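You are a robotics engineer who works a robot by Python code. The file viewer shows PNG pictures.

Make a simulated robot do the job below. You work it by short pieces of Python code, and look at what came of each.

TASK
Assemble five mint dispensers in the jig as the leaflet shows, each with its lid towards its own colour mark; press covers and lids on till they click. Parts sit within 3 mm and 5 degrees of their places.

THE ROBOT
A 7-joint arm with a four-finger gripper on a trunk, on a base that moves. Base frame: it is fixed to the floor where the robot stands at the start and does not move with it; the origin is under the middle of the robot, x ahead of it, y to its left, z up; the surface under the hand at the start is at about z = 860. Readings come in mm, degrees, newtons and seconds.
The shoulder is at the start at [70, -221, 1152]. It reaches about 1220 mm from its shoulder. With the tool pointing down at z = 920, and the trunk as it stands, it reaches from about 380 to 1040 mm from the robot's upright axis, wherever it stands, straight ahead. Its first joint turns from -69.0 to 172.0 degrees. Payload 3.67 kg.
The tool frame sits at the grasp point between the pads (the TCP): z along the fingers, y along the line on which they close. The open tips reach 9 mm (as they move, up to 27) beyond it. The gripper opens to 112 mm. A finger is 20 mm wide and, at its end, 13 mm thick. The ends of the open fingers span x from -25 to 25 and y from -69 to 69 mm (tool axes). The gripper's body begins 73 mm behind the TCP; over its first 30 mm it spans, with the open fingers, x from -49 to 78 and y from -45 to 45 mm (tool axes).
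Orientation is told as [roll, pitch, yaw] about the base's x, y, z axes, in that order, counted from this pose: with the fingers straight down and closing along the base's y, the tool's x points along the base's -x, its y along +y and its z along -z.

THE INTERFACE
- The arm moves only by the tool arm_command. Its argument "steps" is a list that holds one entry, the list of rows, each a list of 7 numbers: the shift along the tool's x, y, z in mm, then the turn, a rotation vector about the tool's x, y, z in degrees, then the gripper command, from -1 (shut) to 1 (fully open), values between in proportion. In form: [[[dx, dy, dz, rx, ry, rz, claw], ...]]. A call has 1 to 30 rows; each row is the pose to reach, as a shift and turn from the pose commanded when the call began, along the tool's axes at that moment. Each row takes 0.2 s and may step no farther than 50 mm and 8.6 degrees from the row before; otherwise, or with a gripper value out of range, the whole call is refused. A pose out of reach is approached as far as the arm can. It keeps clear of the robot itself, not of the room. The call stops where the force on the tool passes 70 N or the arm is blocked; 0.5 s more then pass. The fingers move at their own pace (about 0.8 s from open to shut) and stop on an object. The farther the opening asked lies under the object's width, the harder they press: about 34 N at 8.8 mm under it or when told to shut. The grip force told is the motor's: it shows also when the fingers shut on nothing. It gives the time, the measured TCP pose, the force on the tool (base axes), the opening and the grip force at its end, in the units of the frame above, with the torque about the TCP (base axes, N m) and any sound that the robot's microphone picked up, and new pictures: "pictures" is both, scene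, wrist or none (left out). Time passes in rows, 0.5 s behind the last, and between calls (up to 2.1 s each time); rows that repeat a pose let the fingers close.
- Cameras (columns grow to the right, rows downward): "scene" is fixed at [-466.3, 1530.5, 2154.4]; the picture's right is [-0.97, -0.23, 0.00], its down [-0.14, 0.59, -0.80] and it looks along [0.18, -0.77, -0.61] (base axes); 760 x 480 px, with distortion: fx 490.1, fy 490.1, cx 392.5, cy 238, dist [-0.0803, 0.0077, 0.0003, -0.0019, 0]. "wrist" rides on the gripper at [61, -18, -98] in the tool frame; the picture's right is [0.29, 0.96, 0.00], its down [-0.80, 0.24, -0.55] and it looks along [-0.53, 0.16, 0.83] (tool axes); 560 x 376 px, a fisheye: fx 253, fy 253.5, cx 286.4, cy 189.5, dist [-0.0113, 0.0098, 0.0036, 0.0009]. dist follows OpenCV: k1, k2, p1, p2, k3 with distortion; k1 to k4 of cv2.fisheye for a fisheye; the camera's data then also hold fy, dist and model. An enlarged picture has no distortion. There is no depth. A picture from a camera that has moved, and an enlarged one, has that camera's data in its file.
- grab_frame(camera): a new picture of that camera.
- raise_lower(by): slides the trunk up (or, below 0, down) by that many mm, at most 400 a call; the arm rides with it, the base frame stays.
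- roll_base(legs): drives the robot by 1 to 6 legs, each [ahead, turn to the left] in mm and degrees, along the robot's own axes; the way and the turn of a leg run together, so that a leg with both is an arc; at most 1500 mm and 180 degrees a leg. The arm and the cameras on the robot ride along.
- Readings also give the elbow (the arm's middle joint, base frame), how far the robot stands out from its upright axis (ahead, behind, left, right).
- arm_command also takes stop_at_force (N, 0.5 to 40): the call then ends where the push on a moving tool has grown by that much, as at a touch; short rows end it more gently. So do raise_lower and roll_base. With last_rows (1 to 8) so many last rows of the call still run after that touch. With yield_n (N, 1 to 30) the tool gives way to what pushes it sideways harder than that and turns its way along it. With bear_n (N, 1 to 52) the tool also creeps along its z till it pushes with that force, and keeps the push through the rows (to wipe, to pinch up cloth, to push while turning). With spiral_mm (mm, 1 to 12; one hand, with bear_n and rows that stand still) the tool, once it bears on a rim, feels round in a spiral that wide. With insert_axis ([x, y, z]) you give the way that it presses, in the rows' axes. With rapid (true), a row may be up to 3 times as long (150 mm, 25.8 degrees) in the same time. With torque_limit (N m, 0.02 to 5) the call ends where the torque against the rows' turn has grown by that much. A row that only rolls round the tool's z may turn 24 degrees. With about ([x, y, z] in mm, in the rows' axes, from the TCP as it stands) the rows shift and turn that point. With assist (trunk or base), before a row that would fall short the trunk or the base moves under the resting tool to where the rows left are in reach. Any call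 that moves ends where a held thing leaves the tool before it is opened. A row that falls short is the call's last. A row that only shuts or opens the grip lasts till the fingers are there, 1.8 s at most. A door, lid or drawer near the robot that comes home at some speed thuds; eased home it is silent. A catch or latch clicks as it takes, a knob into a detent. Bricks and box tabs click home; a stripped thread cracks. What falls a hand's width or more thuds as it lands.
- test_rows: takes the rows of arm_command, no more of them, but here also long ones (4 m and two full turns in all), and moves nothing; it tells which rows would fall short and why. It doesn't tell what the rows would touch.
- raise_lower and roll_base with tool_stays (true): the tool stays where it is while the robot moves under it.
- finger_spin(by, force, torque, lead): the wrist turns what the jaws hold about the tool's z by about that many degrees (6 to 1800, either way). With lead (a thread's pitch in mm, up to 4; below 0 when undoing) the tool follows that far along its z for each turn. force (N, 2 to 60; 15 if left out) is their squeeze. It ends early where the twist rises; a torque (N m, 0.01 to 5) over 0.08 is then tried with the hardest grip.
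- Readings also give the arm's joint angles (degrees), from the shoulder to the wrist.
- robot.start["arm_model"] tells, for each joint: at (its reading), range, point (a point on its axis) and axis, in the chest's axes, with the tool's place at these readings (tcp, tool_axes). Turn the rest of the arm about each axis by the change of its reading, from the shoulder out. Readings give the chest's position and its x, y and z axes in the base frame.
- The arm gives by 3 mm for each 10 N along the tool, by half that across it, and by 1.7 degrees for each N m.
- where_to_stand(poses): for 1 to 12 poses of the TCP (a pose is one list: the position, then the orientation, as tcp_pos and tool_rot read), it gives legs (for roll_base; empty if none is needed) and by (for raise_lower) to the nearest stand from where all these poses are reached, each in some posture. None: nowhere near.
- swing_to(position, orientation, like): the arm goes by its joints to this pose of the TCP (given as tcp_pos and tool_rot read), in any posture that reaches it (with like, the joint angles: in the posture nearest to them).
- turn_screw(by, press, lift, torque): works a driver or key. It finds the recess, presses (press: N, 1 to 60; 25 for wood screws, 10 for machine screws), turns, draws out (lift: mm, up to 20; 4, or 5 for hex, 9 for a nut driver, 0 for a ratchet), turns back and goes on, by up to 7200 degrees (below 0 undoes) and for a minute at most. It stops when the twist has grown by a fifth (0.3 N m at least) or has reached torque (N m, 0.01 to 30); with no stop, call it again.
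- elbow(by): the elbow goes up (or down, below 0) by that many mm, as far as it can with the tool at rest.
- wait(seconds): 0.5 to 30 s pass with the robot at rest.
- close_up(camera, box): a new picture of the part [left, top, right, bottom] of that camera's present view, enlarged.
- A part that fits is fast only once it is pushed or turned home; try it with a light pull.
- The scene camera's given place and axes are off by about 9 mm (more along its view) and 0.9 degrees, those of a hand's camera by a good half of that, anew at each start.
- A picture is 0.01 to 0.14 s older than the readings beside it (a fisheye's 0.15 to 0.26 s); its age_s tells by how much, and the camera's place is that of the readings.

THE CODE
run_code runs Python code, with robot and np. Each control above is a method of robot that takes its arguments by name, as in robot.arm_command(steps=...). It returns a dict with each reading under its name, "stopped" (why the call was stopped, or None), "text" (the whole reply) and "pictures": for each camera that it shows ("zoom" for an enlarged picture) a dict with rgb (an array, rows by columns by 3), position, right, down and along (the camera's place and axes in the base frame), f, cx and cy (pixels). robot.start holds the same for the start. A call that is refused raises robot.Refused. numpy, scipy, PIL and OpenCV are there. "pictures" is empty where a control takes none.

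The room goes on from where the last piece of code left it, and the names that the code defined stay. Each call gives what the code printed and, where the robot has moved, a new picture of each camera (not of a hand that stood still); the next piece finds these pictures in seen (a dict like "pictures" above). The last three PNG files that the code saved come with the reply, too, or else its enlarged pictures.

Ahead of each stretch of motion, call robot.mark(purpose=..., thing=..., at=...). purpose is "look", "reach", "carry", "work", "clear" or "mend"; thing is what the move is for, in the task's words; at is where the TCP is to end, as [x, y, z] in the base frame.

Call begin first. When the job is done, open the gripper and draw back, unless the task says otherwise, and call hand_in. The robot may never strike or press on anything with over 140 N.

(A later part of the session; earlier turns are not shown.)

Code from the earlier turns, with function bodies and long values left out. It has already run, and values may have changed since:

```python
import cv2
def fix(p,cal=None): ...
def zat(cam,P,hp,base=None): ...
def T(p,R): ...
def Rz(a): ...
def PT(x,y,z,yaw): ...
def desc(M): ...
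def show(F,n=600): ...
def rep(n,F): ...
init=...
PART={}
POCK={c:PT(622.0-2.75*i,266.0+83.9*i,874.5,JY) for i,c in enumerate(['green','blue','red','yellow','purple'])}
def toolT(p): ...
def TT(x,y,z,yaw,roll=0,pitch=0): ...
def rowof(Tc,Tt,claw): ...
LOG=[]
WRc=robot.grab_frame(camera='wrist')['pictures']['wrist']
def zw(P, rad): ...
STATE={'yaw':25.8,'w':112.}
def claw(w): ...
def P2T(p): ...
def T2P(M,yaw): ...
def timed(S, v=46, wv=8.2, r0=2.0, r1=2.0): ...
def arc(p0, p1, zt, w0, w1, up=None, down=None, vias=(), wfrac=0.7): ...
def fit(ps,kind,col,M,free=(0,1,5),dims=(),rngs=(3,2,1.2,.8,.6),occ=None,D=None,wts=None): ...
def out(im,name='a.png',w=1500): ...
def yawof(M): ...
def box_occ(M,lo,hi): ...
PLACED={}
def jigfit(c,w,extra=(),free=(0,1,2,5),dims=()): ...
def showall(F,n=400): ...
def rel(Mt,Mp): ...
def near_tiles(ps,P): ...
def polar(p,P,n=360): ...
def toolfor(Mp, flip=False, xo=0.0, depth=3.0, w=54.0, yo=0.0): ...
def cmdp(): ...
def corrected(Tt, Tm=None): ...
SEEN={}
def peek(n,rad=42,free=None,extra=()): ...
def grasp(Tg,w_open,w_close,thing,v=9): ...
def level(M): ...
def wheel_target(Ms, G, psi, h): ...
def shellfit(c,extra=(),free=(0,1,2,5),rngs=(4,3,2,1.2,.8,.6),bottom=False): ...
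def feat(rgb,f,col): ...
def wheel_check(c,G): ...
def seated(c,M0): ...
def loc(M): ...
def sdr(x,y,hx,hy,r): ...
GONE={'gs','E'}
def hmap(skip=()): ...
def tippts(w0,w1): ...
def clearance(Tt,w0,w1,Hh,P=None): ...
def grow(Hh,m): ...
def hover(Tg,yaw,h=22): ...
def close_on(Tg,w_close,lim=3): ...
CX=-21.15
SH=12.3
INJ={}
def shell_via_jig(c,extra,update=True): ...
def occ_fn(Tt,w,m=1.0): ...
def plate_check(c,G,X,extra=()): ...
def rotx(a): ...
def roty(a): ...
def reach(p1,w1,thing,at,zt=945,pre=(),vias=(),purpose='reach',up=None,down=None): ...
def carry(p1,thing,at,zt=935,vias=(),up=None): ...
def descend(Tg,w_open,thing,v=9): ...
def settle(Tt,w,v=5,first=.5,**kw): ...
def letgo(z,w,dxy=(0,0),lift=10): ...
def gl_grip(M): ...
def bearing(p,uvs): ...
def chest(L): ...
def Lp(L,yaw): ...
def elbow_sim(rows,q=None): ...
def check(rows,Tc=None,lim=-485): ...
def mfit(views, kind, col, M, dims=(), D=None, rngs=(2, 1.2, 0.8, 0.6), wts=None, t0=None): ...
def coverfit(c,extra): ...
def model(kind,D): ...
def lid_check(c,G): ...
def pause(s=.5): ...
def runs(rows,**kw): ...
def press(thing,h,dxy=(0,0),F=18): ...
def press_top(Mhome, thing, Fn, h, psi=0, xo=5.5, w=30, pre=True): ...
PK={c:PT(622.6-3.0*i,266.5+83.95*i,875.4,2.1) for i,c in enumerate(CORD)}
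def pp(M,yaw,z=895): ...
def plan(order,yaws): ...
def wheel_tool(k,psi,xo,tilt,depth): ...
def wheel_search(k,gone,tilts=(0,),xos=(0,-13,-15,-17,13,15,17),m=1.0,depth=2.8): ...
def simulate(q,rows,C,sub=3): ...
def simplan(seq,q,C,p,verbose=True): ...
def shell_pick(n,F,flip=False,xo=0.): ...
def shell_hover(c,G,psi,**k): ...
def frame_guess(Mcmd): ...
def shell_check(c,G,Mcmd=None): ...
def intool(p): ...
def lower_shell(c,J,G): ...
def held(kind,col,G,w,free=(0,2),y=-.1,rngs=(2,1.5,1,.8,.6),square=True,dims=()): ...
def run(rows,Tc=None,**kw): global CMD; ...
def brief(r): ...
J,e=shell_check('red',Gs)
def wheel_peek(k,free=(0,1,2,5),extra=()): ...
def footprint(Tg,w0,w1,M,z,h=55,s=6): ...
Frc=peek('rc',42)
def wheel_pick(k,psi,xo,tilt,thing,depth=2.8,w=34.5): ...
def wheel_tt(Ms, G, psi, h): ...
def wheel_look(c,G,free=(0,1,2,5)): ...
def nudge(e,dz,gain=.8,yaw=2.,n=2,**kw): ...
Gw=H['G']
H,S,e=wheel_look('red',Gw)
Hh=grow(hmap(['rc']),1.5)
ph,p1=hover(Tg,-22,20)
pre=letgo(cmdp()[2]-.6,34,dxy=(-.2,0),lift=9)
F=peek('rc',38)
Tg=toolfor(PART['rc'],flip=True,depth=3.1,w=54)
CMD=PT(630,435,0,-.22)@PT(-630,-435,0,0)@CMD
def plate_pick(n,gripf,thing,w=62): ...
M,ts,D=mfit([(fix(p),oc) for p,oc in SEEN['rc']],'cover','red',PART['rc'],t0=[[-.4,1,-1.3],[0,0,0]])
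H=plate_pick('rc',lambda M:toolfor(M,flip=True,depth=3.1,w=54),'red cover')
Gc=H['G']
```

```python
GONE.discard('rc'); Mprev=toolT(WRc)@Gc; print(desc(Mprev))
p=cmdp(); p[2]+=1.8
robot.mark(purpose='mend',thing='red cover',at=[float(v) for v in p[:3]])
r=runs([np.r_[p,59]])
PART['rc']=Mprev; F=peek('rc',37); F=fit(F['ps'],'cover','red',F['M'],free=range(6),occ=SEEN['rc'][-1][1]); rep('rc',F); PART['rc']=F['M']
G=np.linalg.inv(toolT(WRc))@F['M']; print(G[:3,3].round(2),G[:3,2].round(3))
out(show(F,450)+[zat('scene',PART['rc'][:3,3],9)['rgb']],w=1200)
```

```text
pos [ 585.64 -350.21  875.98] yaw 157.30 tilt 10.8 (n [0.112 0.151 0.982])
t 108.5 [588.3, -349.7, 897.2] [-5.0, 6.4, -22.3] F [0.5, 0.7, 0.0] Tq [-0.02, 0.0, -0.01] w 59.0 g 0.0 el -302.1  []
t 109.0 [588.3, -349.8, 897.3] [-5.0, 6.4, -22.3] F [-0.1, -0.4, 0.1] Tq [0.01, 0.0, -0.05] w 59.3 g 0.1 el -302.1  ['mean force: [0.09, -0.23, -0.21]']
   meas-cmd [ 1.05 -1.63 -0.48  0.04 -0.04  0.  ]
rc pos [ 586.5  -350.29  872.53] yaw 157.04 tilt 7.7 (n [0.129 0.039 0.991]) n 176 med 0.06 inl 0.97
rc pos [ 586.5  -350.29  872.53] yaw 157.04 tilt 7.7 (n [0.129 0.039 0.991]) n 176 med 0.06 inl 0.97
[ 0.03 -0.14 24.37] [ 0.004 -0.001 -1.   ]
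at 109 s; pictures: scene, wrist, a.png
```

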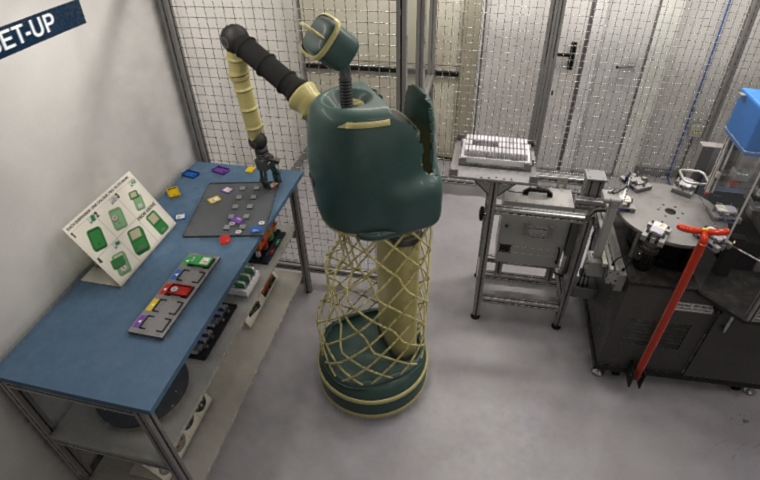

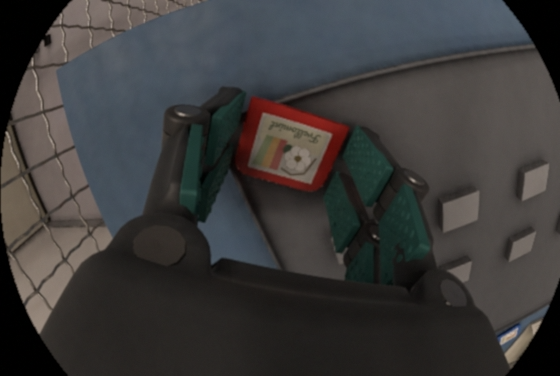

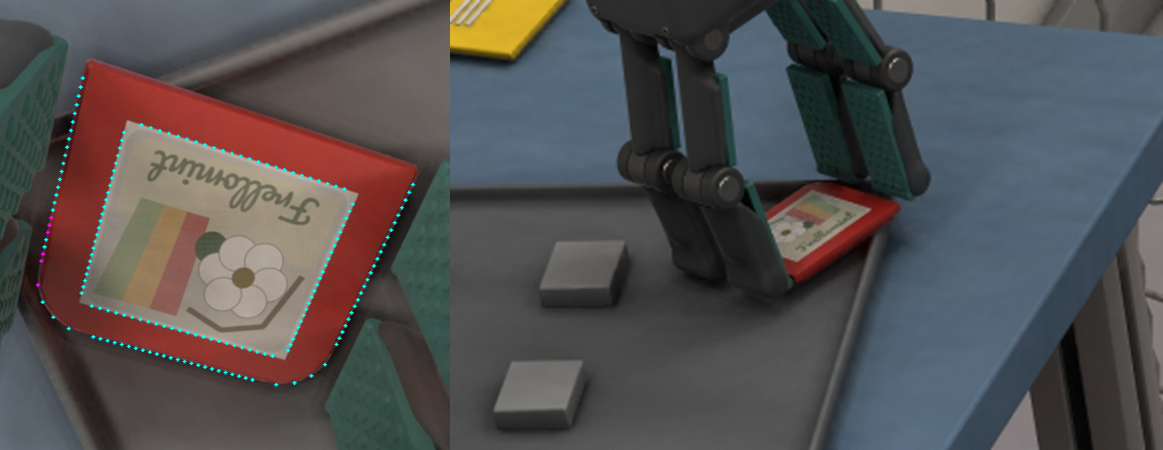

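```python
gripf=lambda M:toolfor(M,flip=True,xo=-8,depth=2.7,w=54)
Tg=gripf(PART['rc']); print(clearance(Tg,59,54,hmap(['rc'])))
p1=corrected(Tg); p0=cmdp(); print((p1-p0).round(2)); m=(p0+p1)/2; m[2]+=.5
robot.mark(purpose='mend',thing='red cover',at=[float(v) for v in p1[:3]])
r=runs([np.r_[m,59],np.r_[p1,59]])
F4=peek('rc',37,free=(0,1,2,5)); PART['rc']=F4['M']; G=np.linalg.inv(toolT(WRc))@F4['M']; print(G[:3,3].round(2),G[:3,0].round(3),G[:3,2].round(3))
out(np.zeros((8,8,3),np.uint8))
```

```text
(np.float64(1.1615258894394174), array([-25.3       , -27.        ,  25.69200309]))
[-7.67  2.93 -0.5   0.06 -0.3  -0.64]
t 110.0 [581.1, -345.8, 898.5] [-5.3, 6.3, -22.9] F [-0.2, 0.4, 0.0] Tq [-0.03, 0.0, 0.02] w 59.3 g 0.1 el -295.5  []
t 110.5 [581.2, -345.7, 898.5] [-5.3, 6.3, -22.9] F [-0.1, 0.4, 0.3] Tq [0.03, 0.0, -0.01] w 59.3 g 0.0 el -295.5  ['mean force: [0.42, 0.08, 0.34]']
   meas-cmd [ 1.83 -1.76 -0.18 -0.51  0.05  0.09]
rc pos [ 587.05 -350.42  871.66] yaw 157.09 tilt 7.7 (n [0.129 0.039 0.991]) n 196 med 0.10 inl 0.96
[-7.94  0.21 24.18] [1.    0.001 0.001] [ 0.001 -0.009 -1.   ]
at 111 s; pictures: scene, wrist, a.png
```

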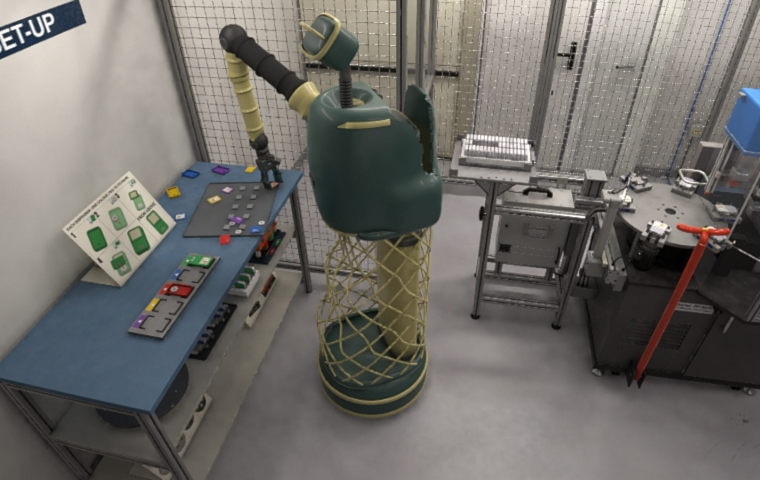

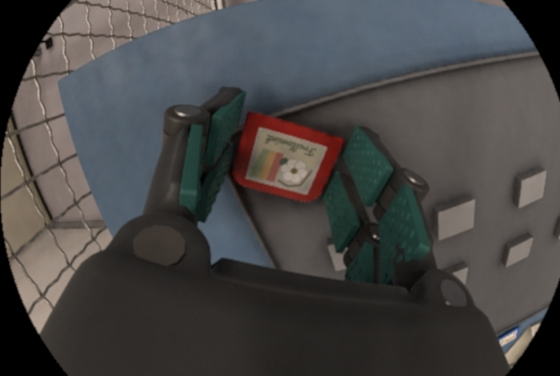

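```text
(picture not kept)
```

```python
p=cmdp(); p[:3]+=CMD[:3,2]*1.2+CMD[:3,1]*.2
r=runs([np.r_[p,59],np.r_[p,55.5],np.r_[p,46.5],np.r_[p,46.5]])
G0=G.copy(); G0[2,3]-=1.2
H=held('cover','red',G0,54,free=(0,1,2,3,4,5),square=False); Gc=H['G']; out(showall(H,250))
```

```text
t 111.7 [581.5, -345.9, 896.6] [-5.0, 5.7, -22.8] F [1.4, 0.1, 0.5] Tq [0.01, -0.02, 0.01] w 54.0 g 24.9 el -298.3  ['mean force: [-0.04, 0.29, 0.14]']
t 112.2 [581.5, -345.9, 896.6] [-5.1, 5.8, -22.8] F [0.3, 0.2, 0.3] Tq [-0.03, -0.01, -0.01] w 54.0 g 25.1 el -298.3  ['mean force: [0.28, 0.32, 0.6]']
   meas-cmd [ 1.39 -1.46  0.85 -0.14 -0.25  0.17]
held: pos [-7.21 -0.08 21.97] x-axis [ 0.9999 -0.0012 -0.0165] normal [-0.0165  0.014  -0.9998] n 289 med 0.06 inl 1.00
at 112 s; pictures: scene, wrist, a.png
```

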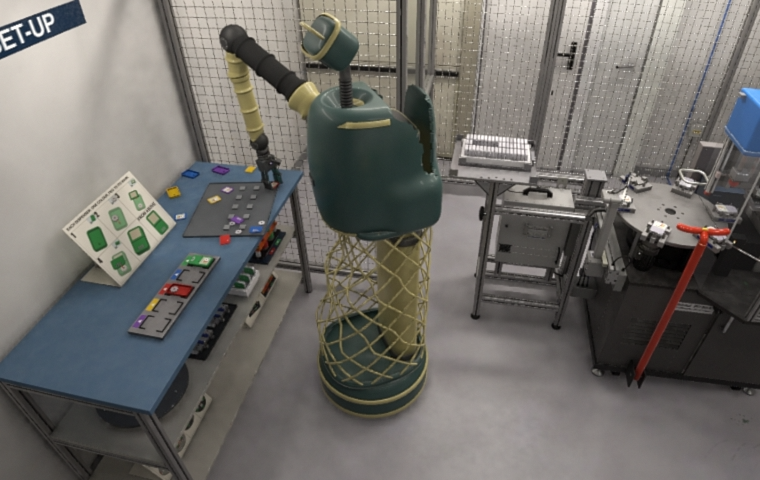

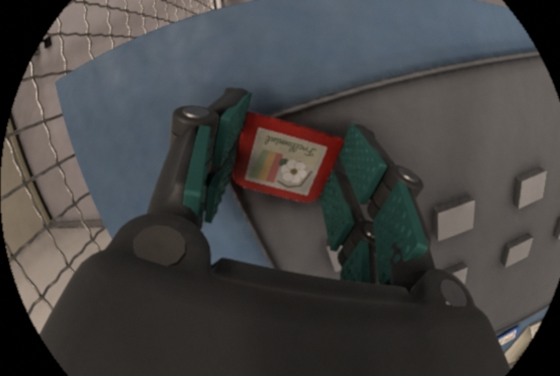

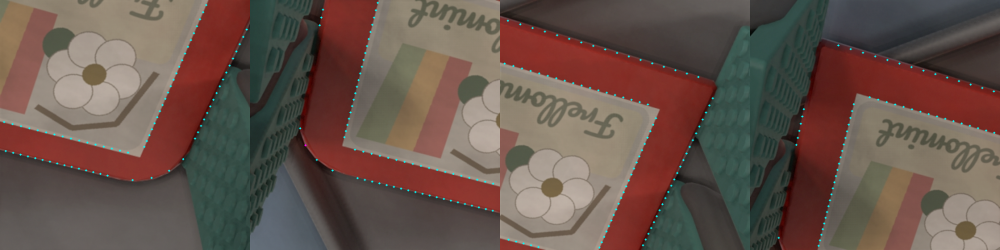

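```python
GONE.add('rc')
def carry(p1,thing,at,zt=935,vias=(),up=None):
    w=STATE['w']; rows=list(timed(arc(cmdp(),p1,zt,w,w,vias=vias,up=up),wv=8.45,v=48,r0=2.2,r1=2.2)); print('rows',len(rows)); assert len(rows)<=30; check(rows)
    robot.mark(purpose='carry',thing=thing,at=[float(v) for v in at]); STATE['thing']=thing; return runs(rows)
def cover_look(c,G,shell=True):
    Tc=toolT(WRc); Hm=Tc@G; ho=box_occ(Hm,(-23.5,-28,-6.5),(23.5,28,.5)); POCK[c]=frame_guess(PK[c]); J=jigfit(c,54,[ho]); POCK[c]=J['M']; PLACED[c]=J['M']@INJ[c]
    S=shellfit(c,[ho],free=(0,1,5),rngs=(1.2,.9,.7,.6)); print(' shell in pocket',end=' '); rel(J['M'],S['M'])
    print(' via shell:',end=' '); e1=rel(S['M']@PT(CX,0,3,0),Hm); print(' via jig:  ',end=' '); e=rel(J['M']@INJ[c]@PT(CX,0,3,0),Hm)
    print('  pocket in cmd frame',(J['M'][:3,3]+CMD[:3,3]-Tc[:3,3]).round(2)); return J,S,(e+e1)/2
INJ['red']=PT(.2,-.5,SH,.2)
p1=T2P(PK['red']@INJ['red']@PT(CX,0,3+7,0)@np.linalg.inv(Gc),182); print(p1)
r=carry(p1,'red cover',p1[:3]-[0,0,7],zt=940)
H=held('cover','red',Gc,54,free=(0,1,2,3,4,5),square=False,rngs=(1,.8,.6))
J,S,e=cover_look('red',Gc); out(showall(S,350)+showall(J,350)[:2])
```

```text
[604.19070172 434.49879067 919.35175978   0.79962618  -0.94671244 182.14653989]
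rows 28
Traceback (most recent call last):
  File "code97", line 13, in <module>
    r=carry(p1,'red cover',p1[:3]-[0,0,7],zt=940)
  File "code97", line 4, in carry
    w=STATE['w']; rows=list(timed(arc(cmdp(),p1,zt,w,w,vias=vias,up=up),wv=8.45,v=48,r0=2.2,r1=2.2)); print('rows',len(rows)); assert len(rows)<=30; check(rows)
                                                                                                                                                     ~~~~~^^^^^^
  File "code68", line 6, in check
    if 'every row' not in t: raise RuntimeError(t)
                             ^^^^^^^^^^^^^^^^^^^^^
RuntimeError: would fall short: row 24, 25, 26, 27, 28 (row 24: the arm would meet the robot's body; short by 4.0 mm and 39.0 degrees; another posture of the arm reaches the last pose; with assist the robot looks for a place from which the rows are in reach)
at 112 s; pictures: scene, wrist
```

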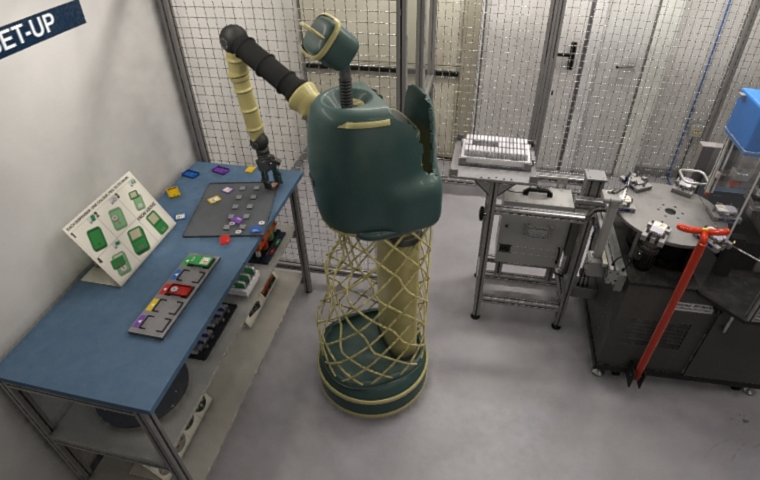

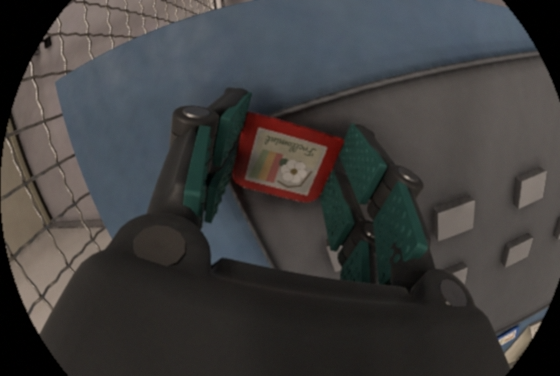

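```python
def tr(rows): return robot.test_rows(steps=[[rowof(CMD,P2T(p),claw(p[6])) for p in rows]])['text'][:150]
def route(p1,vias,zt=940):
    w=STATE['w']; return list(timed(arc(cmdp(),p1,zt,w,w,vias=[np.r_[v,w] for v in vias]),wv=8.45,v=48,r0=2.2,r1=2.2))
rows=route(p1,[]); s=elbow_sim(rows); print(np.c_[np.array(rows)[:,[0,1,5]],s[1:]].round()[::3])
for vias in [[[620,-280,940,-3,4,10],[700,50,940,0,0,100],[630,370,940,0,0,170]],[[640,-280,940,-3,4,10],[760,50,940,0,0,100],[660,380,940,0,0,170]],[[600,-290,940,-3,4,30],[640,-50,940,0,0,150],[610,350,940,0,0,182]],[[600,-280,940,-3,4,-20],[640,200,940,0,0,20],[610,420,940,0,0,150]]]:
    rows=route(p1,vias); s=elbow_sim(rows); print(len(rows),s[:,8].min().round(),s[-1].round(),tr(rows[:30]))
out(np.zeros((8,8,3),np.uint8))
```

```text
[[ 581. -344.  -23.  139.   44.  -44.  126.  -16.   -3.   16.  614. -300. 1605.]
 [ 583. -269.   -3.  137.   34.  -37.  132.  -21.    0.   11.  616. -211. 1639.]
 [ 586. -177.   21.  131.   23.  -28.  135.  -26.    5.    6.  621.  -96. 1637.]
 [ 589.  -84.   46.  128.   12.  -19.  135.  -31.    7.   -0.  599.    6. 1637.]
 [ 592.    9.   70.  127.    4.  -12.  132.  -38.    6.   -7.  564.   77. 1639.]
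 [ 594.  102.   95.  127.    0.   -4.  127.  -46.    1.  -15.  542.  110. 1641.]
 [ 597.  194.  119.  126.    2.    6.  121.  -56.   -9.  -26.  554.  102. 1632.]
 [ 600.  287.  143.  122.    7.   18.  112.  -61.  -23.  -45.  591.   81. 1597.]
 [ 603.  380.  168.  115.    9.   30.  101.  -61.  -36.  -70.  615.   88. 1543.]
 [ 604.  434.  182.  109.    8.   35.   92.  -61.  -41.  -85.  620.  112. 1495.]]
28 -301.0 [ 109.    8.   35.   92.  -62.  -42.  -85.  622.  110. 1493.] would fall short: row 24, 25, 26, 27, 28 (row 24: the arm would meet the robot's body; short by 3.0 mm and 31.0 degrees; another posture of the arm re
28 -301.0 [ 109.    8.   36.   92.  -62.  -42.  -85.  623.  109. 1492.] would fall short: row 24, 25, 26, 27, 28 (row 24: the arm would meet the robot's body; short by 4.0 mm and 31.0 degrees; another posture of the arm re
32 -301.0 [ 119.  -23.    2.   92. -158.   28.   35.  421.  279. 1555.] would fall short: row 27, 28, 29, 30 (row 27: the arm would meet the robot's body; short by 30.0 mm and 2.0 degrees; another posture of the arm reache
32 -301.0 [ 109.    7.   35.   92.  -61.  -41.  -86.  619.  113. 1496.] would fall short: row 28, 29, 30 (row 28: the arm would meet the robot's body; short by 2.0 mm and 55.0 degrees; another posture of the arm reaches th
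at 112 s; pictures: scene, wrist, a.png
```

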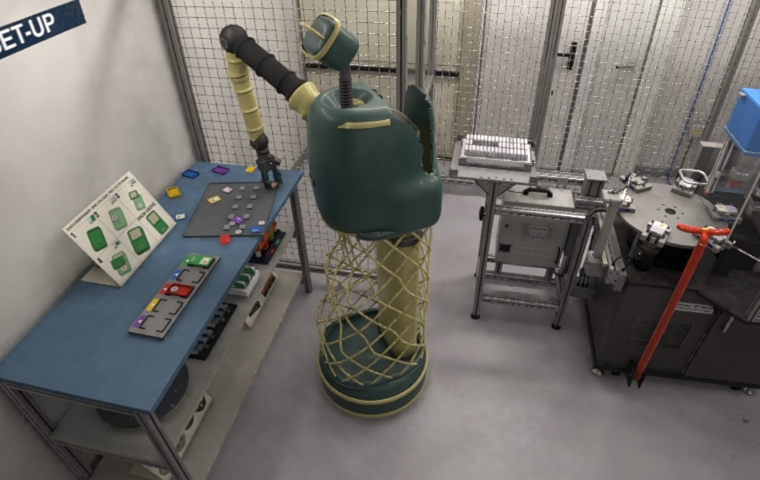

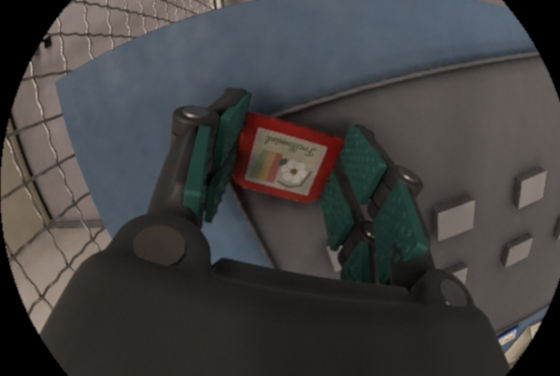

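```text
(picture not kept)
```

```python
def tp(path): return robot.test_rows(steps=[[rowof(CMD,TT(*p),0) for p in path]])['text'][:230]
print(tp([(600,0,940,0),(604,434,930,2)]+[(604,434,930,y) for y in range(20,200,20)]))
print(tp([(700,-250,940,0),(800,0,940,0)]+[(800,0,940,y) for y in range(20,200,20)]+[(700,250,940,182),(604,434,920,182)]))
print(tp([(700,-250,940,0),(800,0,980,90),(604,434,920,182)]))
print(tp([(600,-250,940,0),(600,0,940,60),(600,250,940,120),(604,434,920,182)]))
print(tp([(600,-250,1000,0),(650,0,1040,60),(650,250,1000,120),(604,434,920,182)]))
print(tp([(600,0,940,-60),(604,434,930,-100),(604,434,930,-140),(604,434,930,-178)]))
out(np.zeros((8,8,3),np.uint8))
```

```text
would fall short: row 10, 11 (row 10: the arm would meet the robot's body; short by 0.0 mm and 56.0 degrees; another posture of the arm reaches the last pose; with assist the robot looks for a place from which the rows are in reac
would fall short: row 13 (row 13: the arm would meet the robot's body; short by 180.0 mm and 0.0 degrees; another posture of the arm reaches the last pose; with assist the robot looks for a place from which the rows are in reach)
would fall short: row 3 (row 3: the arm would meet the robot's body; short by 49.0 mm and 27.0 degrees; another posture of the arm reaches the last pose; with assist the robot looks for a place from which the rows are in reach)
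would fall short: row 4 (row 4: the arm would meet the robot's body; short by 21.0 mm and 35.0 degrees; another posture of the arm reaches the last pose; with assist the robot looks for a place from which the rows are in reach)
would fall short: row 4 (row 4: the arm would meet the robot's body; short by 23.0 mm and 33.0 degrees; another posture of the arm reaches the last pose; with assist the robot looks for a place from which the rows are in reach)
every row is in reach
at 112 s; pictures: scene, wrist, a.png
```

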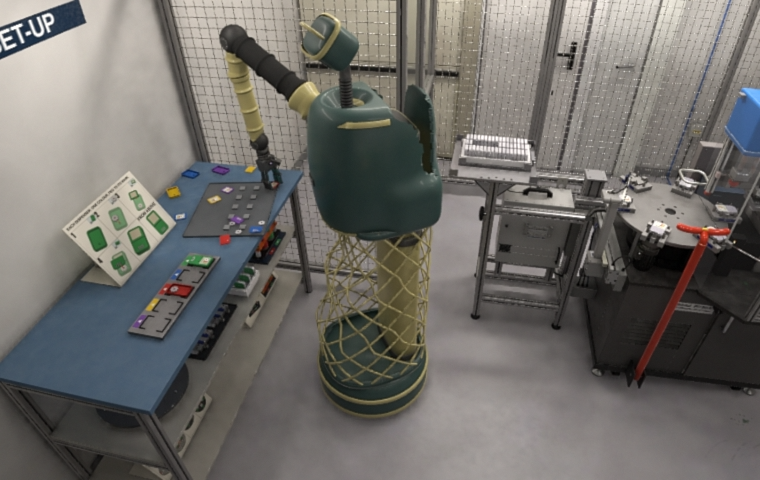

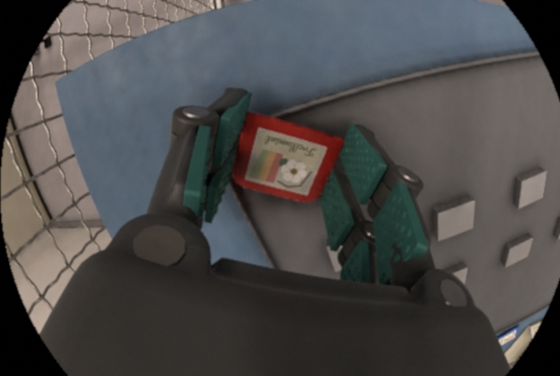

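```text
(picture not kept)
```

```python
p1b=p1.copy(); p1b[5]-=360
rows=route(p1b,[]); s=elbow_sim(rows); print(len(rows),tr(rows)); print(np.c_[np.array(rows)[:,[0,1,5]],s[1:]].round()[::3]); print(s[-1].round())
back=[(604,434,940,-178),(606,300,945,-165),(608,100,900,-150)]
print(tp([(590,-250,940,-40),(595,0,940,-90),(600,250,940,-145),(604,434,920,-178)]+back+[(620,300,940,-60),(640,434,920,2)]))
print(tp([(590,-250,940,-40),(595,0,940,-90),(600,250,940,-145),(604,434,920,-178),(606,300,945,-80),(608,100,900,30),(620,300,940,-80),(640,434,920,-178),(750,0,945,-90),(925,-434,895,-13),(750,0,945,-90),(611,602,910,-178)]))
out(np.zeros((8,8,3),np.uint8))
```

```text
22 every row is in reach
[[ 581. -344.  -23.  139.   44.  -44.  126.  -16.   -3.   16.  614. -300. 1605.]
 [ 584. -249.  -42.  139.   37.  -36.  132.   -3.   -2.   30.  609. -240. 1641.]
 [ 587. -127.  -66.  134.   30.  -22.  134.   16.    2.   49.  621. -159. 1641.]
 [ 591.   -4.  -91.  130.   20.   -9.  132.   36.    4.   69.  615.  -62. 1640.]
 [ 595.  119. -115.  128.    5.   -2.  126.   57.   -1.   88.  565.   74. 1640.]
 [ 598.  242. -139.  126.  -22.   -8.  116.   69.  -20.  121.  414.  255. 1606.]
 [ 602.  364. -164.  124.  -23.   -2.  104.   48.  -23.  172.  408.  267. 1592.]
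 [ 604.  434. -178.  121.  -23.   -1.   99.   62.  -21.  172.  418.  276. 1565.]]
[ 121.  -23.   -1.   99.   62.  -21.  172.  418.  276. 1565.]
every row is in reach
every row is in reach
at 112 s; pictures: scene, wrist, a.png
```

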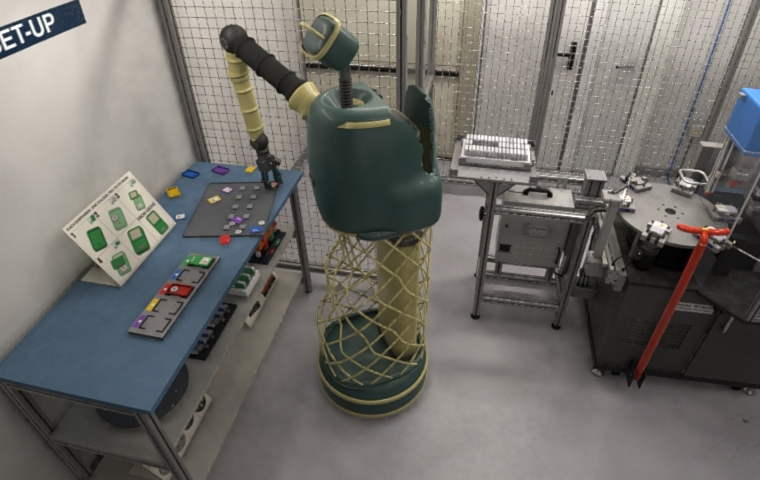

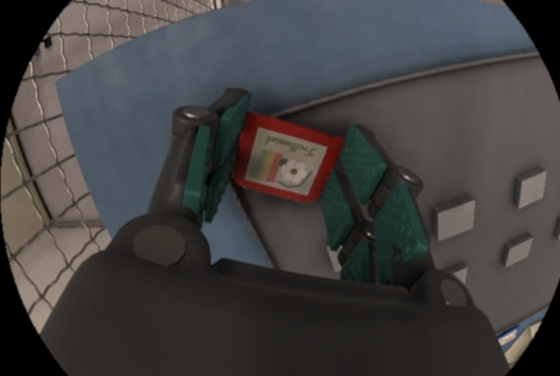

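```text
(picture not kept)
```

```python
r=carry(p1b,'red cover',p1b[:3]-[0,0,7],zt=940); print(LOG[-1]['joint angles'],LOG[-1]['elbow'],LOG[-2]['text'][-300:])
H=held('cover','red',Gc,54,free=(0,1,2,3,4,5),square=False,rngs=(1,.8,.6))
J,S,e=cover_look('red',Gc); out(showall(S,350)+showall(J,350)[:2])
```

```text
rows 22
elbow min y -301, end q [121. -23.  -1.  99.  62. -21. 172.]
t 118.5 [604.9, 434.6, 919.1] [0.8, -1.1, -177.9] F [-0.1, 1.1, 0.0] Tq [0.03, -0.04, -0.01] w 54.0 g 25.5 el 120.5  []
t 119.1 [604.7, 434.5, 918.9] [0.9, -1.1, -177.9] F [0.4, 0.4, 0.0] Tq [0.04, -0.02, 0.0] w 54.0 g 24.0 el 120.5  ['mean force: [-0.09, -0.13, -0.23]']
   meas-cmd [-2.11 -0.32 -1.28  0.25 -0.27  0.08]
[109.8, 6.6, 33.6, 92.4, 120.7, 40.0, 93.4] [614.5, 120.5, 1500.5] low a turn about the tool's z of: [100.0, -270.0]
trunk travel left (down, up): [-802.0, 38.0]
robot x, y, heading: [0.6, 2.5, 35.8]
stands out: [830.0, 280.0, 300.0, 345.0]
chest position: [-0.3, 0.4, 1354.0]
chest axes: [[0.8121, 0.5834, -0.0001], [-0.5834, 0.8121, 0.0004], [0.0003, -0.0002, 1.0]]
held: pos [-7.38 -0.06 22.37] x-axis [ 0.9999  0.0002 -0.0156] normal [-0.0156  0.0087 -0.9998] n 289 med 0.07 inl 0.98 
jig red pos [615.55 433.73 875.15] yaw 2.11 tilt 0.0 (n [0. 0. 1.]) n 390 med 0.09 inl 0.93
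shell red pos [615.96 433.4  887.45] yaw 2.19 tilt 0.0 (n [0. 0. 1.]) n 96 med 0.06 inl 0.97
 shell in pocket part in target frame [ 0.41 -0.35 12.3 ] rot [0.   0.   0.08]
 via shell: part in target frame [-0.37  0.98  5.81] rot [-0.25  0.27  0.12]
 via jig:   part in target frame [-0.16  1.17  5.81] rot [-0.25  0.27  0.01]
  pocket in cmd frame [617.66 434.05 876.43]
at 119 s; pictures: scene, wrist, a.png
```

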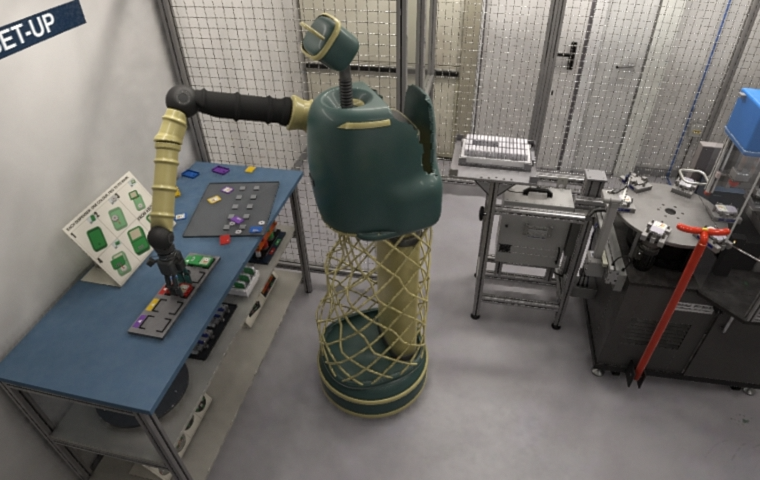

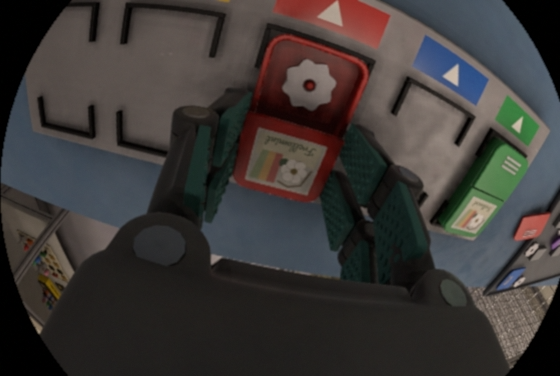

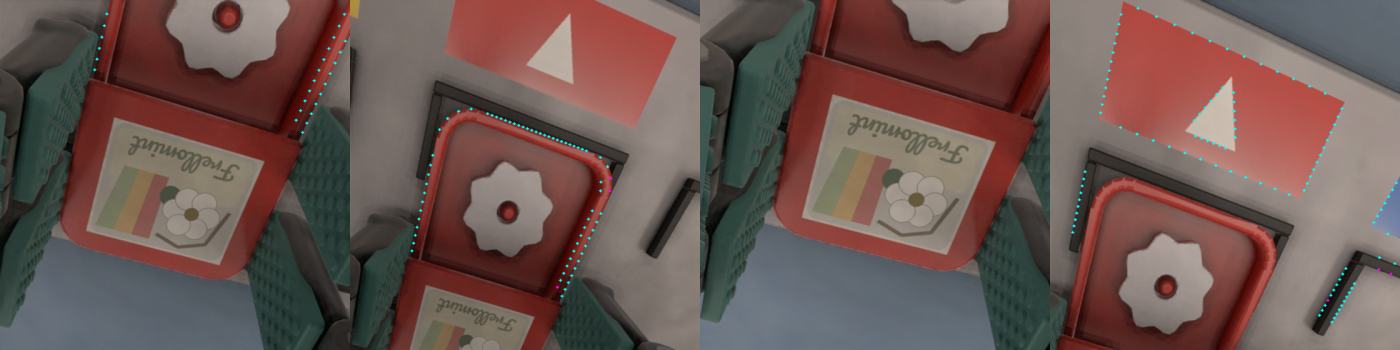

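```python
print(STATE, cmdp())
```

```text
{'yaw': np.float64(-177.76975393179495), 'w': np.float64(46.5), 'thing': 'red cover'} [ 604.19070172  434.49879067  919.35175978    0.79962618   -0.94671244 -177.85346011]
at 119 s; pictures: none, as the robot has not moved
```

```python
r=pause()
print(Gc[:3,3], H['G'][:3,3])
H=held('cover','red',H['G'],54,free=(0,1,2,3,4,5),square=False); Gc2=H['G']
J,S,e=cover_look('red',Gc2); print(e)
```

```text
t 119.6 [604.8, 434.4, 918.9] [0.9, -1.1, -177.9] F [0.0, 0.4, -0.9] Tq [0.03, -0.02, 0.02] w 54.0 g 24.7 el 118.0  ['mean force: [0.19, -0.16, -0.34]']
   meas-cmd [-2.11 -0.33 -1.28  0.26 -0.27  0.08]
[-7.20898215 -0.07573721 21.97495279] [-7.38265857 -0.06245667 22.37098984]
held: pos [-7.39 -0.05 22.37] x-axis [ 0.9999  0.     -0.013 ] normal [-0.013   0.0102 -0.9999] n 288 med 0.07 inl 0.98 
jig red pos [615.5  433.92 875.13] yaw 2.11 tilt 0.0 (n [0. 0. 1.]) n 399 med 0.10 inl 0.94
shell red pos [615.94 433.61 887.43] yaw 2.18 tilt 0.0 (n [0. 0. 1.]) n 96 med 0.06 inl 0.97
 shell in pocket part in target frame [ 0.43 -0.33 12.3 ] rot [0.   0.   0.07]
 via shell: part in target frame [-0.54  0.71  5.44] rot [-0.47  0.47  0.06]
 via jig:   part in target frame [-0.31  0.93  5.44] rot [-0.47  0.47 -0.07]
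  pocket in cmd frame [617.61 434.25 876.41]
[-0.42682937  0.82262414  5.43614207 -0.47373543  0.47025382 -0.00173009]
at 120 s; pictures: scene, wrist, 709_zoom.png, 710_zoom.png, 711_zoom.png
```

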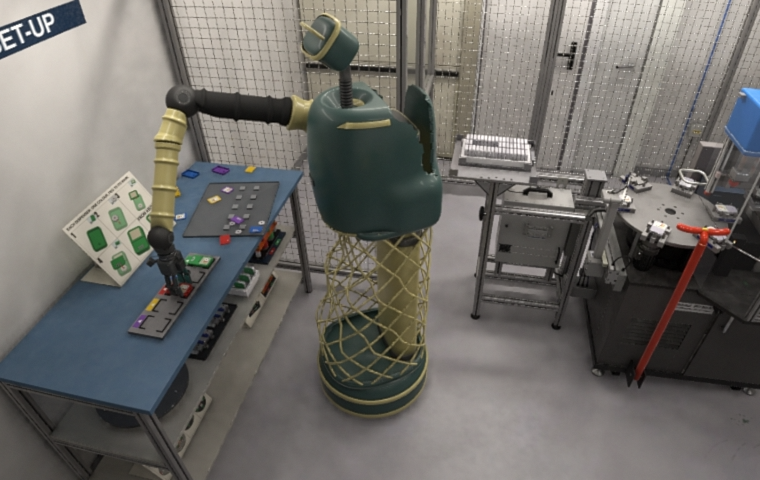

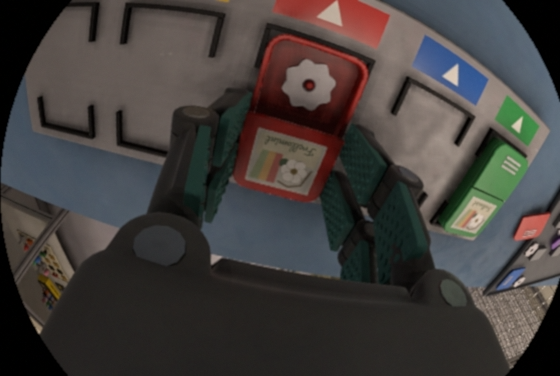

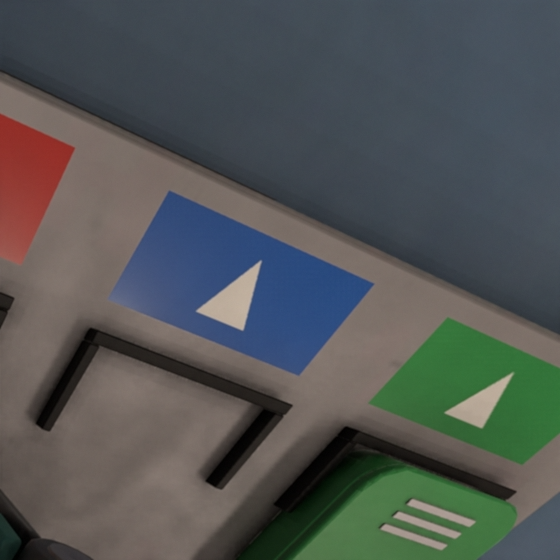

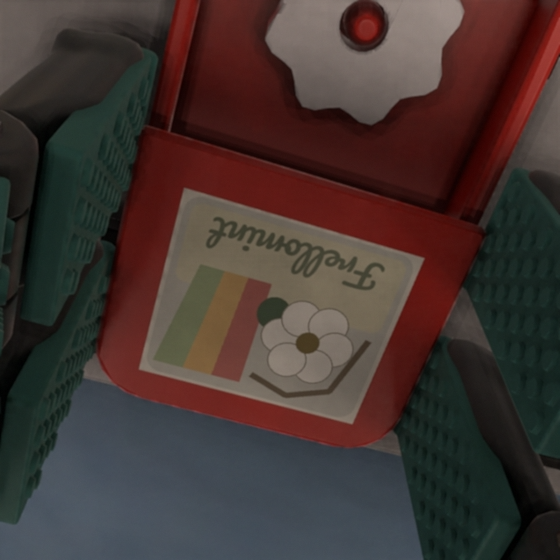

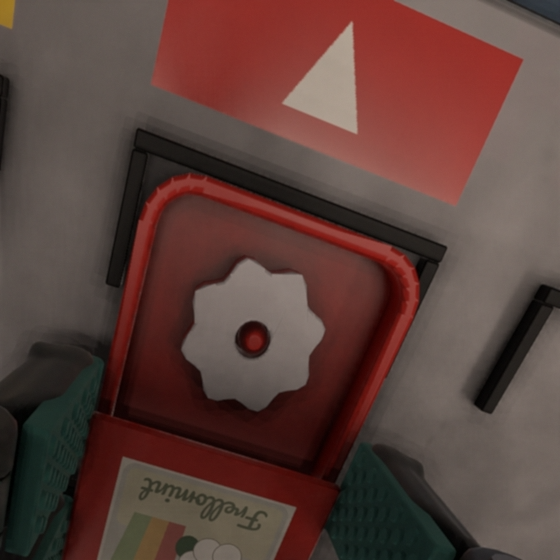

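```python
Gc=Gc2
robot.mark(purpose='carry',thing='red cover',at=[604.5,433.8,914.0])
r=nudge(e,2.0,gain=.9)
J,S,e=cover_look('red',Gc); print(e.round(2))
out([cv2.resize(WRc['rgb'],(280,188))],w=280)
```

```text
nudge [ 0.41 -0.73 -2.  ]
t 120.2 [603.1, 432.9, 916.0] [0.9, -1.1, -177.9] F [0.2, -0.2, 0.8] Tq [0.01, 0.03, -0.03] w 54.0 g 25.3 el 119.8  []
t 120.7 [602.9, 432.8, 916.1] [0.9, -1.1, -177.9] F [0.2, -0.3, -1.0] Tq [0.01, -0.03, -0.02] w 54.0 g 24.9 el 119.8  ['mean force: [0.27, 0.18, -0.49]']
   meas-cmd [-1.22 -0.55 -2.04  0.11 -0.26  0.09]
jig red pos [616.93 434.04 873.81] yaw 2.11 tilt 0.0 (n [0. 0. 1.]) n 422 med 0.06 inl 0.99
shell red pos [616.47 433.85 886.11] yaw 2.42 tilt 0.0 (n [0. 0. 1.]) n 85 med 0.05 inl 0.93
 shell in pocket part in target frame [-0.46 -0.17 12.3 ] rot [0.   0.   0.31]
 via shell: part in target frame [ 0.19 -0.36  3.99] rot [-0.32  0.46 -0.18]
 via jig:   part in target frame [-0.48 -0.06  3.99] rot [-0.32  0.46 -0.07]
  pocket in cmd frame [618.14 434.58 875.85]
[-0.14 -0.21  3.99 -0.32  0.46 -0.12]
at 121 s; pictures: scene, wrist, a.png
```

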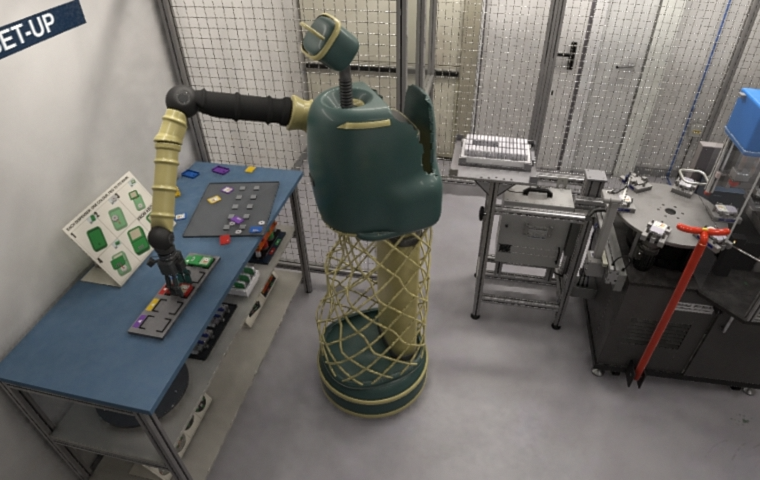

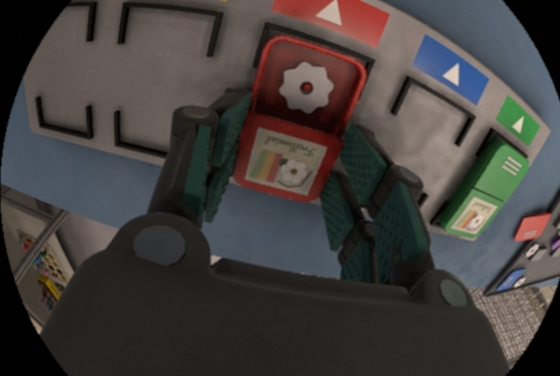

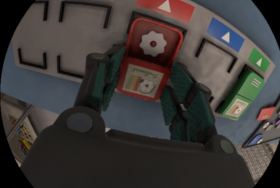

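```python
zc0=cmdp()[2]
r=press('red cover',4.0,dxy=(0.15,0.1)); print(r['text'][-400:]); print(cmdp()[2]-zc0)
r=pause()
Hh=held('cover','red',Gc,54,free=(0,1,2,3,4,5),square=False)
J,S,e=cover_look('red',Hh['G']); print(e.round(2))
out([zw((toolT(WRc)@Hh['G'])[:3,3],45)['rgb']],w=560)
```

```text
t 122.1 [605.1, 433.6, 912.9] [0.7, -0.8, -177.8] F [-1.7, -1.3, 11.7] Tq [0.07, -0.22, 0.01] w 54.0 g 25.4 el 122.5  ['heard: snap']
les: [109.5, 6.4, 33.2, 92.2, 120.1, 39.3, 93.7]
elbow: [613.1, 122.5, 1496.1]
joints allow a turn about the tool's z of: [100.0, -270.0]
trunk travel left (down, up): [-802.0, 38.0]
robot x, y, heading: [0.6, 2.5, 35.8]
stands out: [830.0, 280.0, 300.0, 343.0]
chest position: [0.2, -0.6, 1352.0]
chest axes: [[0.8121, 0.5835, 0.0007], [-0.5835, 0.8121, 0.0001], [-0.0005, -0.0005, 1.0]]
heard: snap
-9.899999999999977
t 122.6 [605.1, 433.7, 912.9] [0.6, -0.8, -177.8] F [-1.0, -1.9, 14.3] Tq [0.06, -0.03, 0.02] w 54.0 g 25.0 el 122.5  ['mean force: [-1.5, -1.27, 11.59]']
   meas-cmd [-0.69 -0.8   4.94 -0.12  0.04  0.04]
held: pos [-7.36 -0.03 22.29] x-axis [ 0.9999 -0.0007 -0.0143] normal [-0.0143  0.0097 -0.9999] n 288 med 0.08 inl 0.97 
jig red pos [616.56 433.51 874.43] yaw 2.07 tilt 0.0 (n [0. 0. 1.]) n 435 med 0.08 inl 0.99
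shell red pos [617.51 433.25 886.73] yaw 2.04 tilt 0.0 (n [0. 0. 1.]) n 74 med 0.06 inl 0.96
 shell in pocket part in target frame [ 0.94 -0.3  12.3 ] rot [ 0.    0.   -0.02]
 via shell: part in target frame [-0.    0.05  0.49] rot [-0.12  0.08  0.2 ]
 via jig:   part in target frame [0.74 0.33 0.49] rot [-0.12  0.08 -0.03]
  pocket in cmd frame [617.24 434.32 869.49]
[ 0.37  0.19  0.49 -0.12  0.08  0.08]
at 123 s; pictures: scene, wrist, a.png
```

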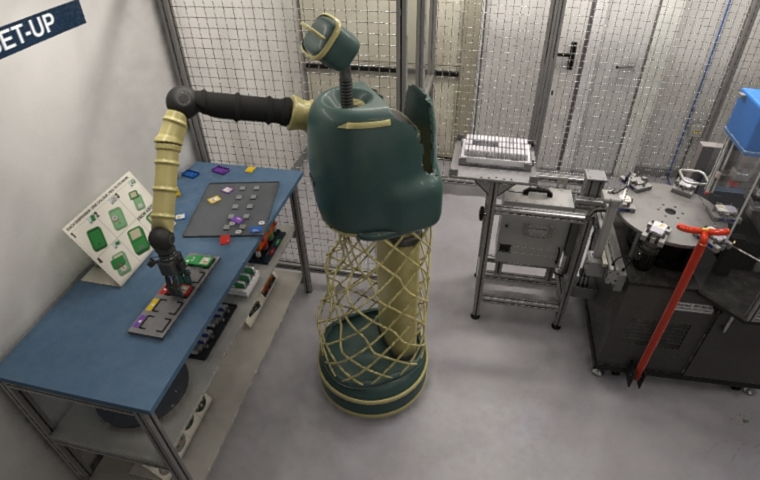

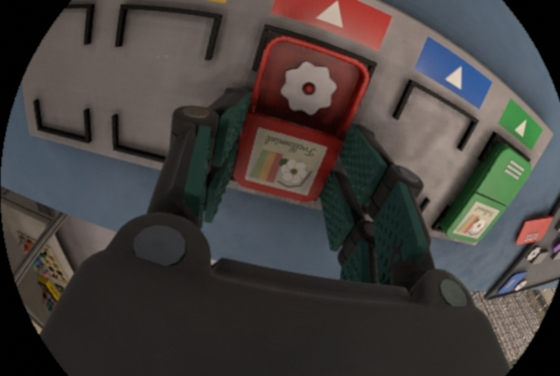

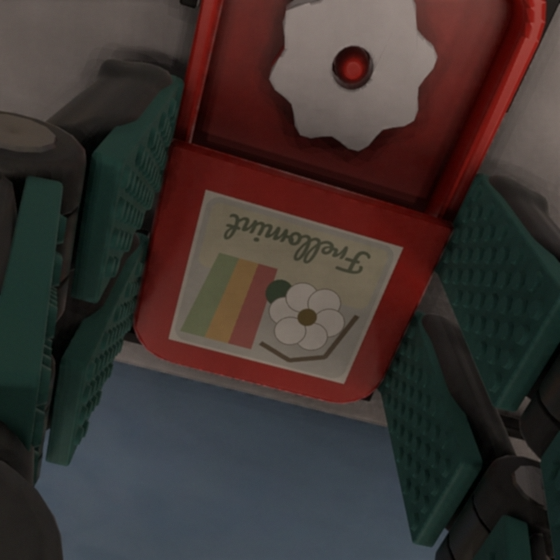

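```python
INJ['red']=PT(.9,-.25,SH,0)
print(PK['red'] if not isinstance(PK['red'],list) else PK['red'])
```

```text
[[  0.99937242  -0.03542277   0.         617.55      ]
 [  0.03542277   0.99937242   0.         435.3       ]
 [  0.           0.           1.         875.2       ]
 [  0.           0.           0.           1.        ]]
at 123 s; pictures: none, as the robot has not moved
```

```python
Hh=grow(hmap(['rl']),.7)
for flip in (False,True):
  for xo in (3,5.5,8):
    for dep in (2.5,3):
        Tg=toolfor(PART['rl'],flip,xo*(-1 if flip else 1),dep); print(flip,xo,dep,T2P(Tg,-150 if not flip else 30).round(1),clearance(Tg,62,54,Hh))
Tg=toolfor(PART['rl'],False,5.5,3)
print(tp([[605,434,940,0,0,-178],[608,100,940,0,0,-150],[608,100,893,0,0,-150],[608,100,940,0,0,-150],[620,270,940,0,0,-75],[640,435,940,0,0,2],[640,435,913,0,0,2],[640,435,940,0,0,2],[925,-434,940,0,0,-13],[925,-434,893,0,0,-13],[925,-434,940,0,0,-13],[780,100,950,0,0,-95],[611,603,940,0,0,-178],[611,603,908,0,0,-178]]))
ims=[zat('scene',PART['rl'][:3,3],30)['rgb']]
out(ims,w=600)
```

```text
False 3 2.5 [ 605.1  101.5  892.     8.7   -1.8 -150.4] (np.float64(0.3228355033652406), array([ 25.3       , -37.        ,  25.49200309]))
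False 3 3 [ 605.1  101.4  891.5    8.7   -1.8 -150.4] (np.float64(-0.17122540459035918), array([ 25.3       , -37.        ,  25.49200309]))
False 5.5 2.5 [ 602.9  100.2  892.1    8.7   -1.8 -150.4] (np.float64(0.4025195292949775), array([ 25.3       , -37.        ,  25.49200309]))
False 5.5 3 [ 602.9  100.1  891.6    8.7   -1.8 -150.4] (np.float64(-0.0915413786605086), array([ 25.3       , -37.        ,  25.49200309]))
False 8 2.5 [ 600.7   99.   892.1    8.7   -1.8 -150.4] (np.float64(0.48220355522471436), array([ 25.3       , -37.        ,  25.49200309]))
False 8 3 [ 600.8   98.9  891.6    8.7   -1.8 -150.4] (np.float64(-0.011857352730771709), array([ 25.3       , -37.        ,  25.49200309]))
True 3 2.5 [605.1 101.5 892.   -8.7   1.8  29.6] (np.float64(0.3228355033652406), array([-25.3       ,  37.        ,  25.49200309]))
True 3 3 [605.1 101.4 891.5  -8.7   1.8  29.6] (np.float64(-0.17122540459035918), array([-25.3       ,  37.        ,  25.49200309]))
True 5.5 2.5 [602.9 100.2 892.1  -8.7   1.8  29.6] (np.float64(0.4025195292949775), array([-25.3       ,  37.        ,  25.49200309]))
True 5.5 3 [602.9 100.1 891.6  -8.7   1.8  29.6] (np.float64(-0.0915413786605086), array([-25.3       ,  37.        ,  25.49200309]))
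True 8 2.5 [600.7  99.  892.1  -8.7   1.8  29.6] (np.float64(0.48220355522471436), array([-25.3       ,  37.        ,  25.49200309]))
True 8 3 [600.8  98.9 891.6  -8.7   1.8  29.6] (np.float64(-0.011857352730771709), array([-25.3       ,  37.        ,  25.49200309]))
would fall short: row 1, 2, 3, 4, 5, 12, 13, 14 (row 1: joint 2, 6 at its end (1 is at the shoulder); short by 19.0 mm and 106.0 degrees; the last pose is in reach with the trunk moved by -150.0 mm; with assist the robot looks for
at 123 s; pictures: scene, wrist, a.png
```

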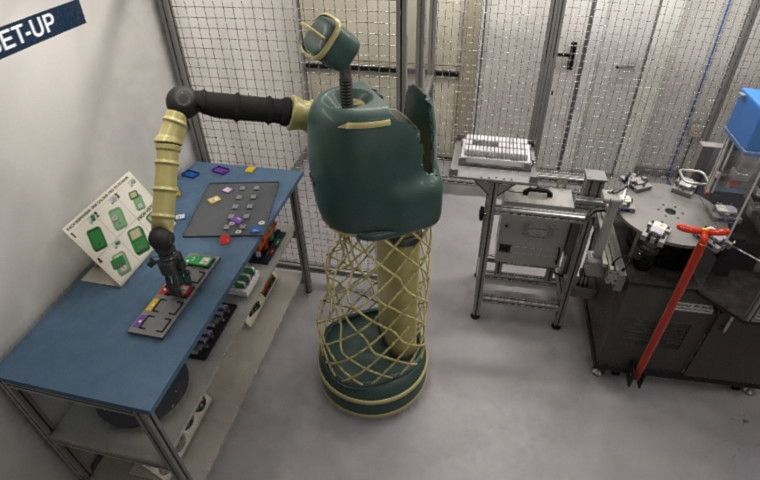

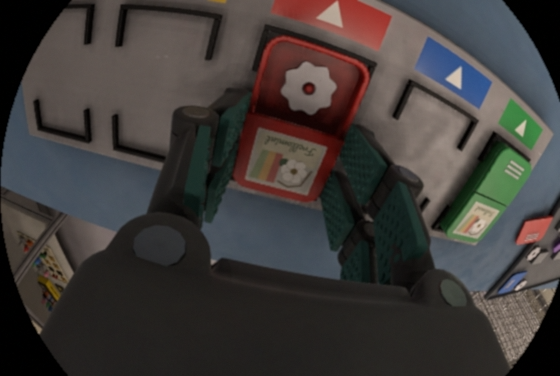

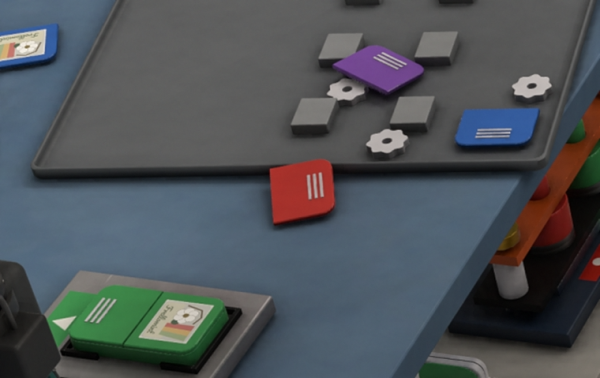

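```python
def tq(path): return robot.test_rows(steps=[[rowof(CMD,P2T(np.array([p[0],p[1],p[2],0,0,p[3]],float)),0) for p in path]])['text'][:260]
print(tq([[605,434,940,-178],[608,100,940,-150],[608,100,893,-150],[608,100,940,-150],[620,270,940,-75],[640,435,940,2],[640,435,913,2],[640,435,940,2],[925,-434,940,-13],[925,-434,893,-13],[925,-434,940,-13],[780,100,950,-95],[611,603,940,-178],[611,603,908,-178]]))
```

```text
every row is in reach
at 123 s; pictures: scene, wrist
```

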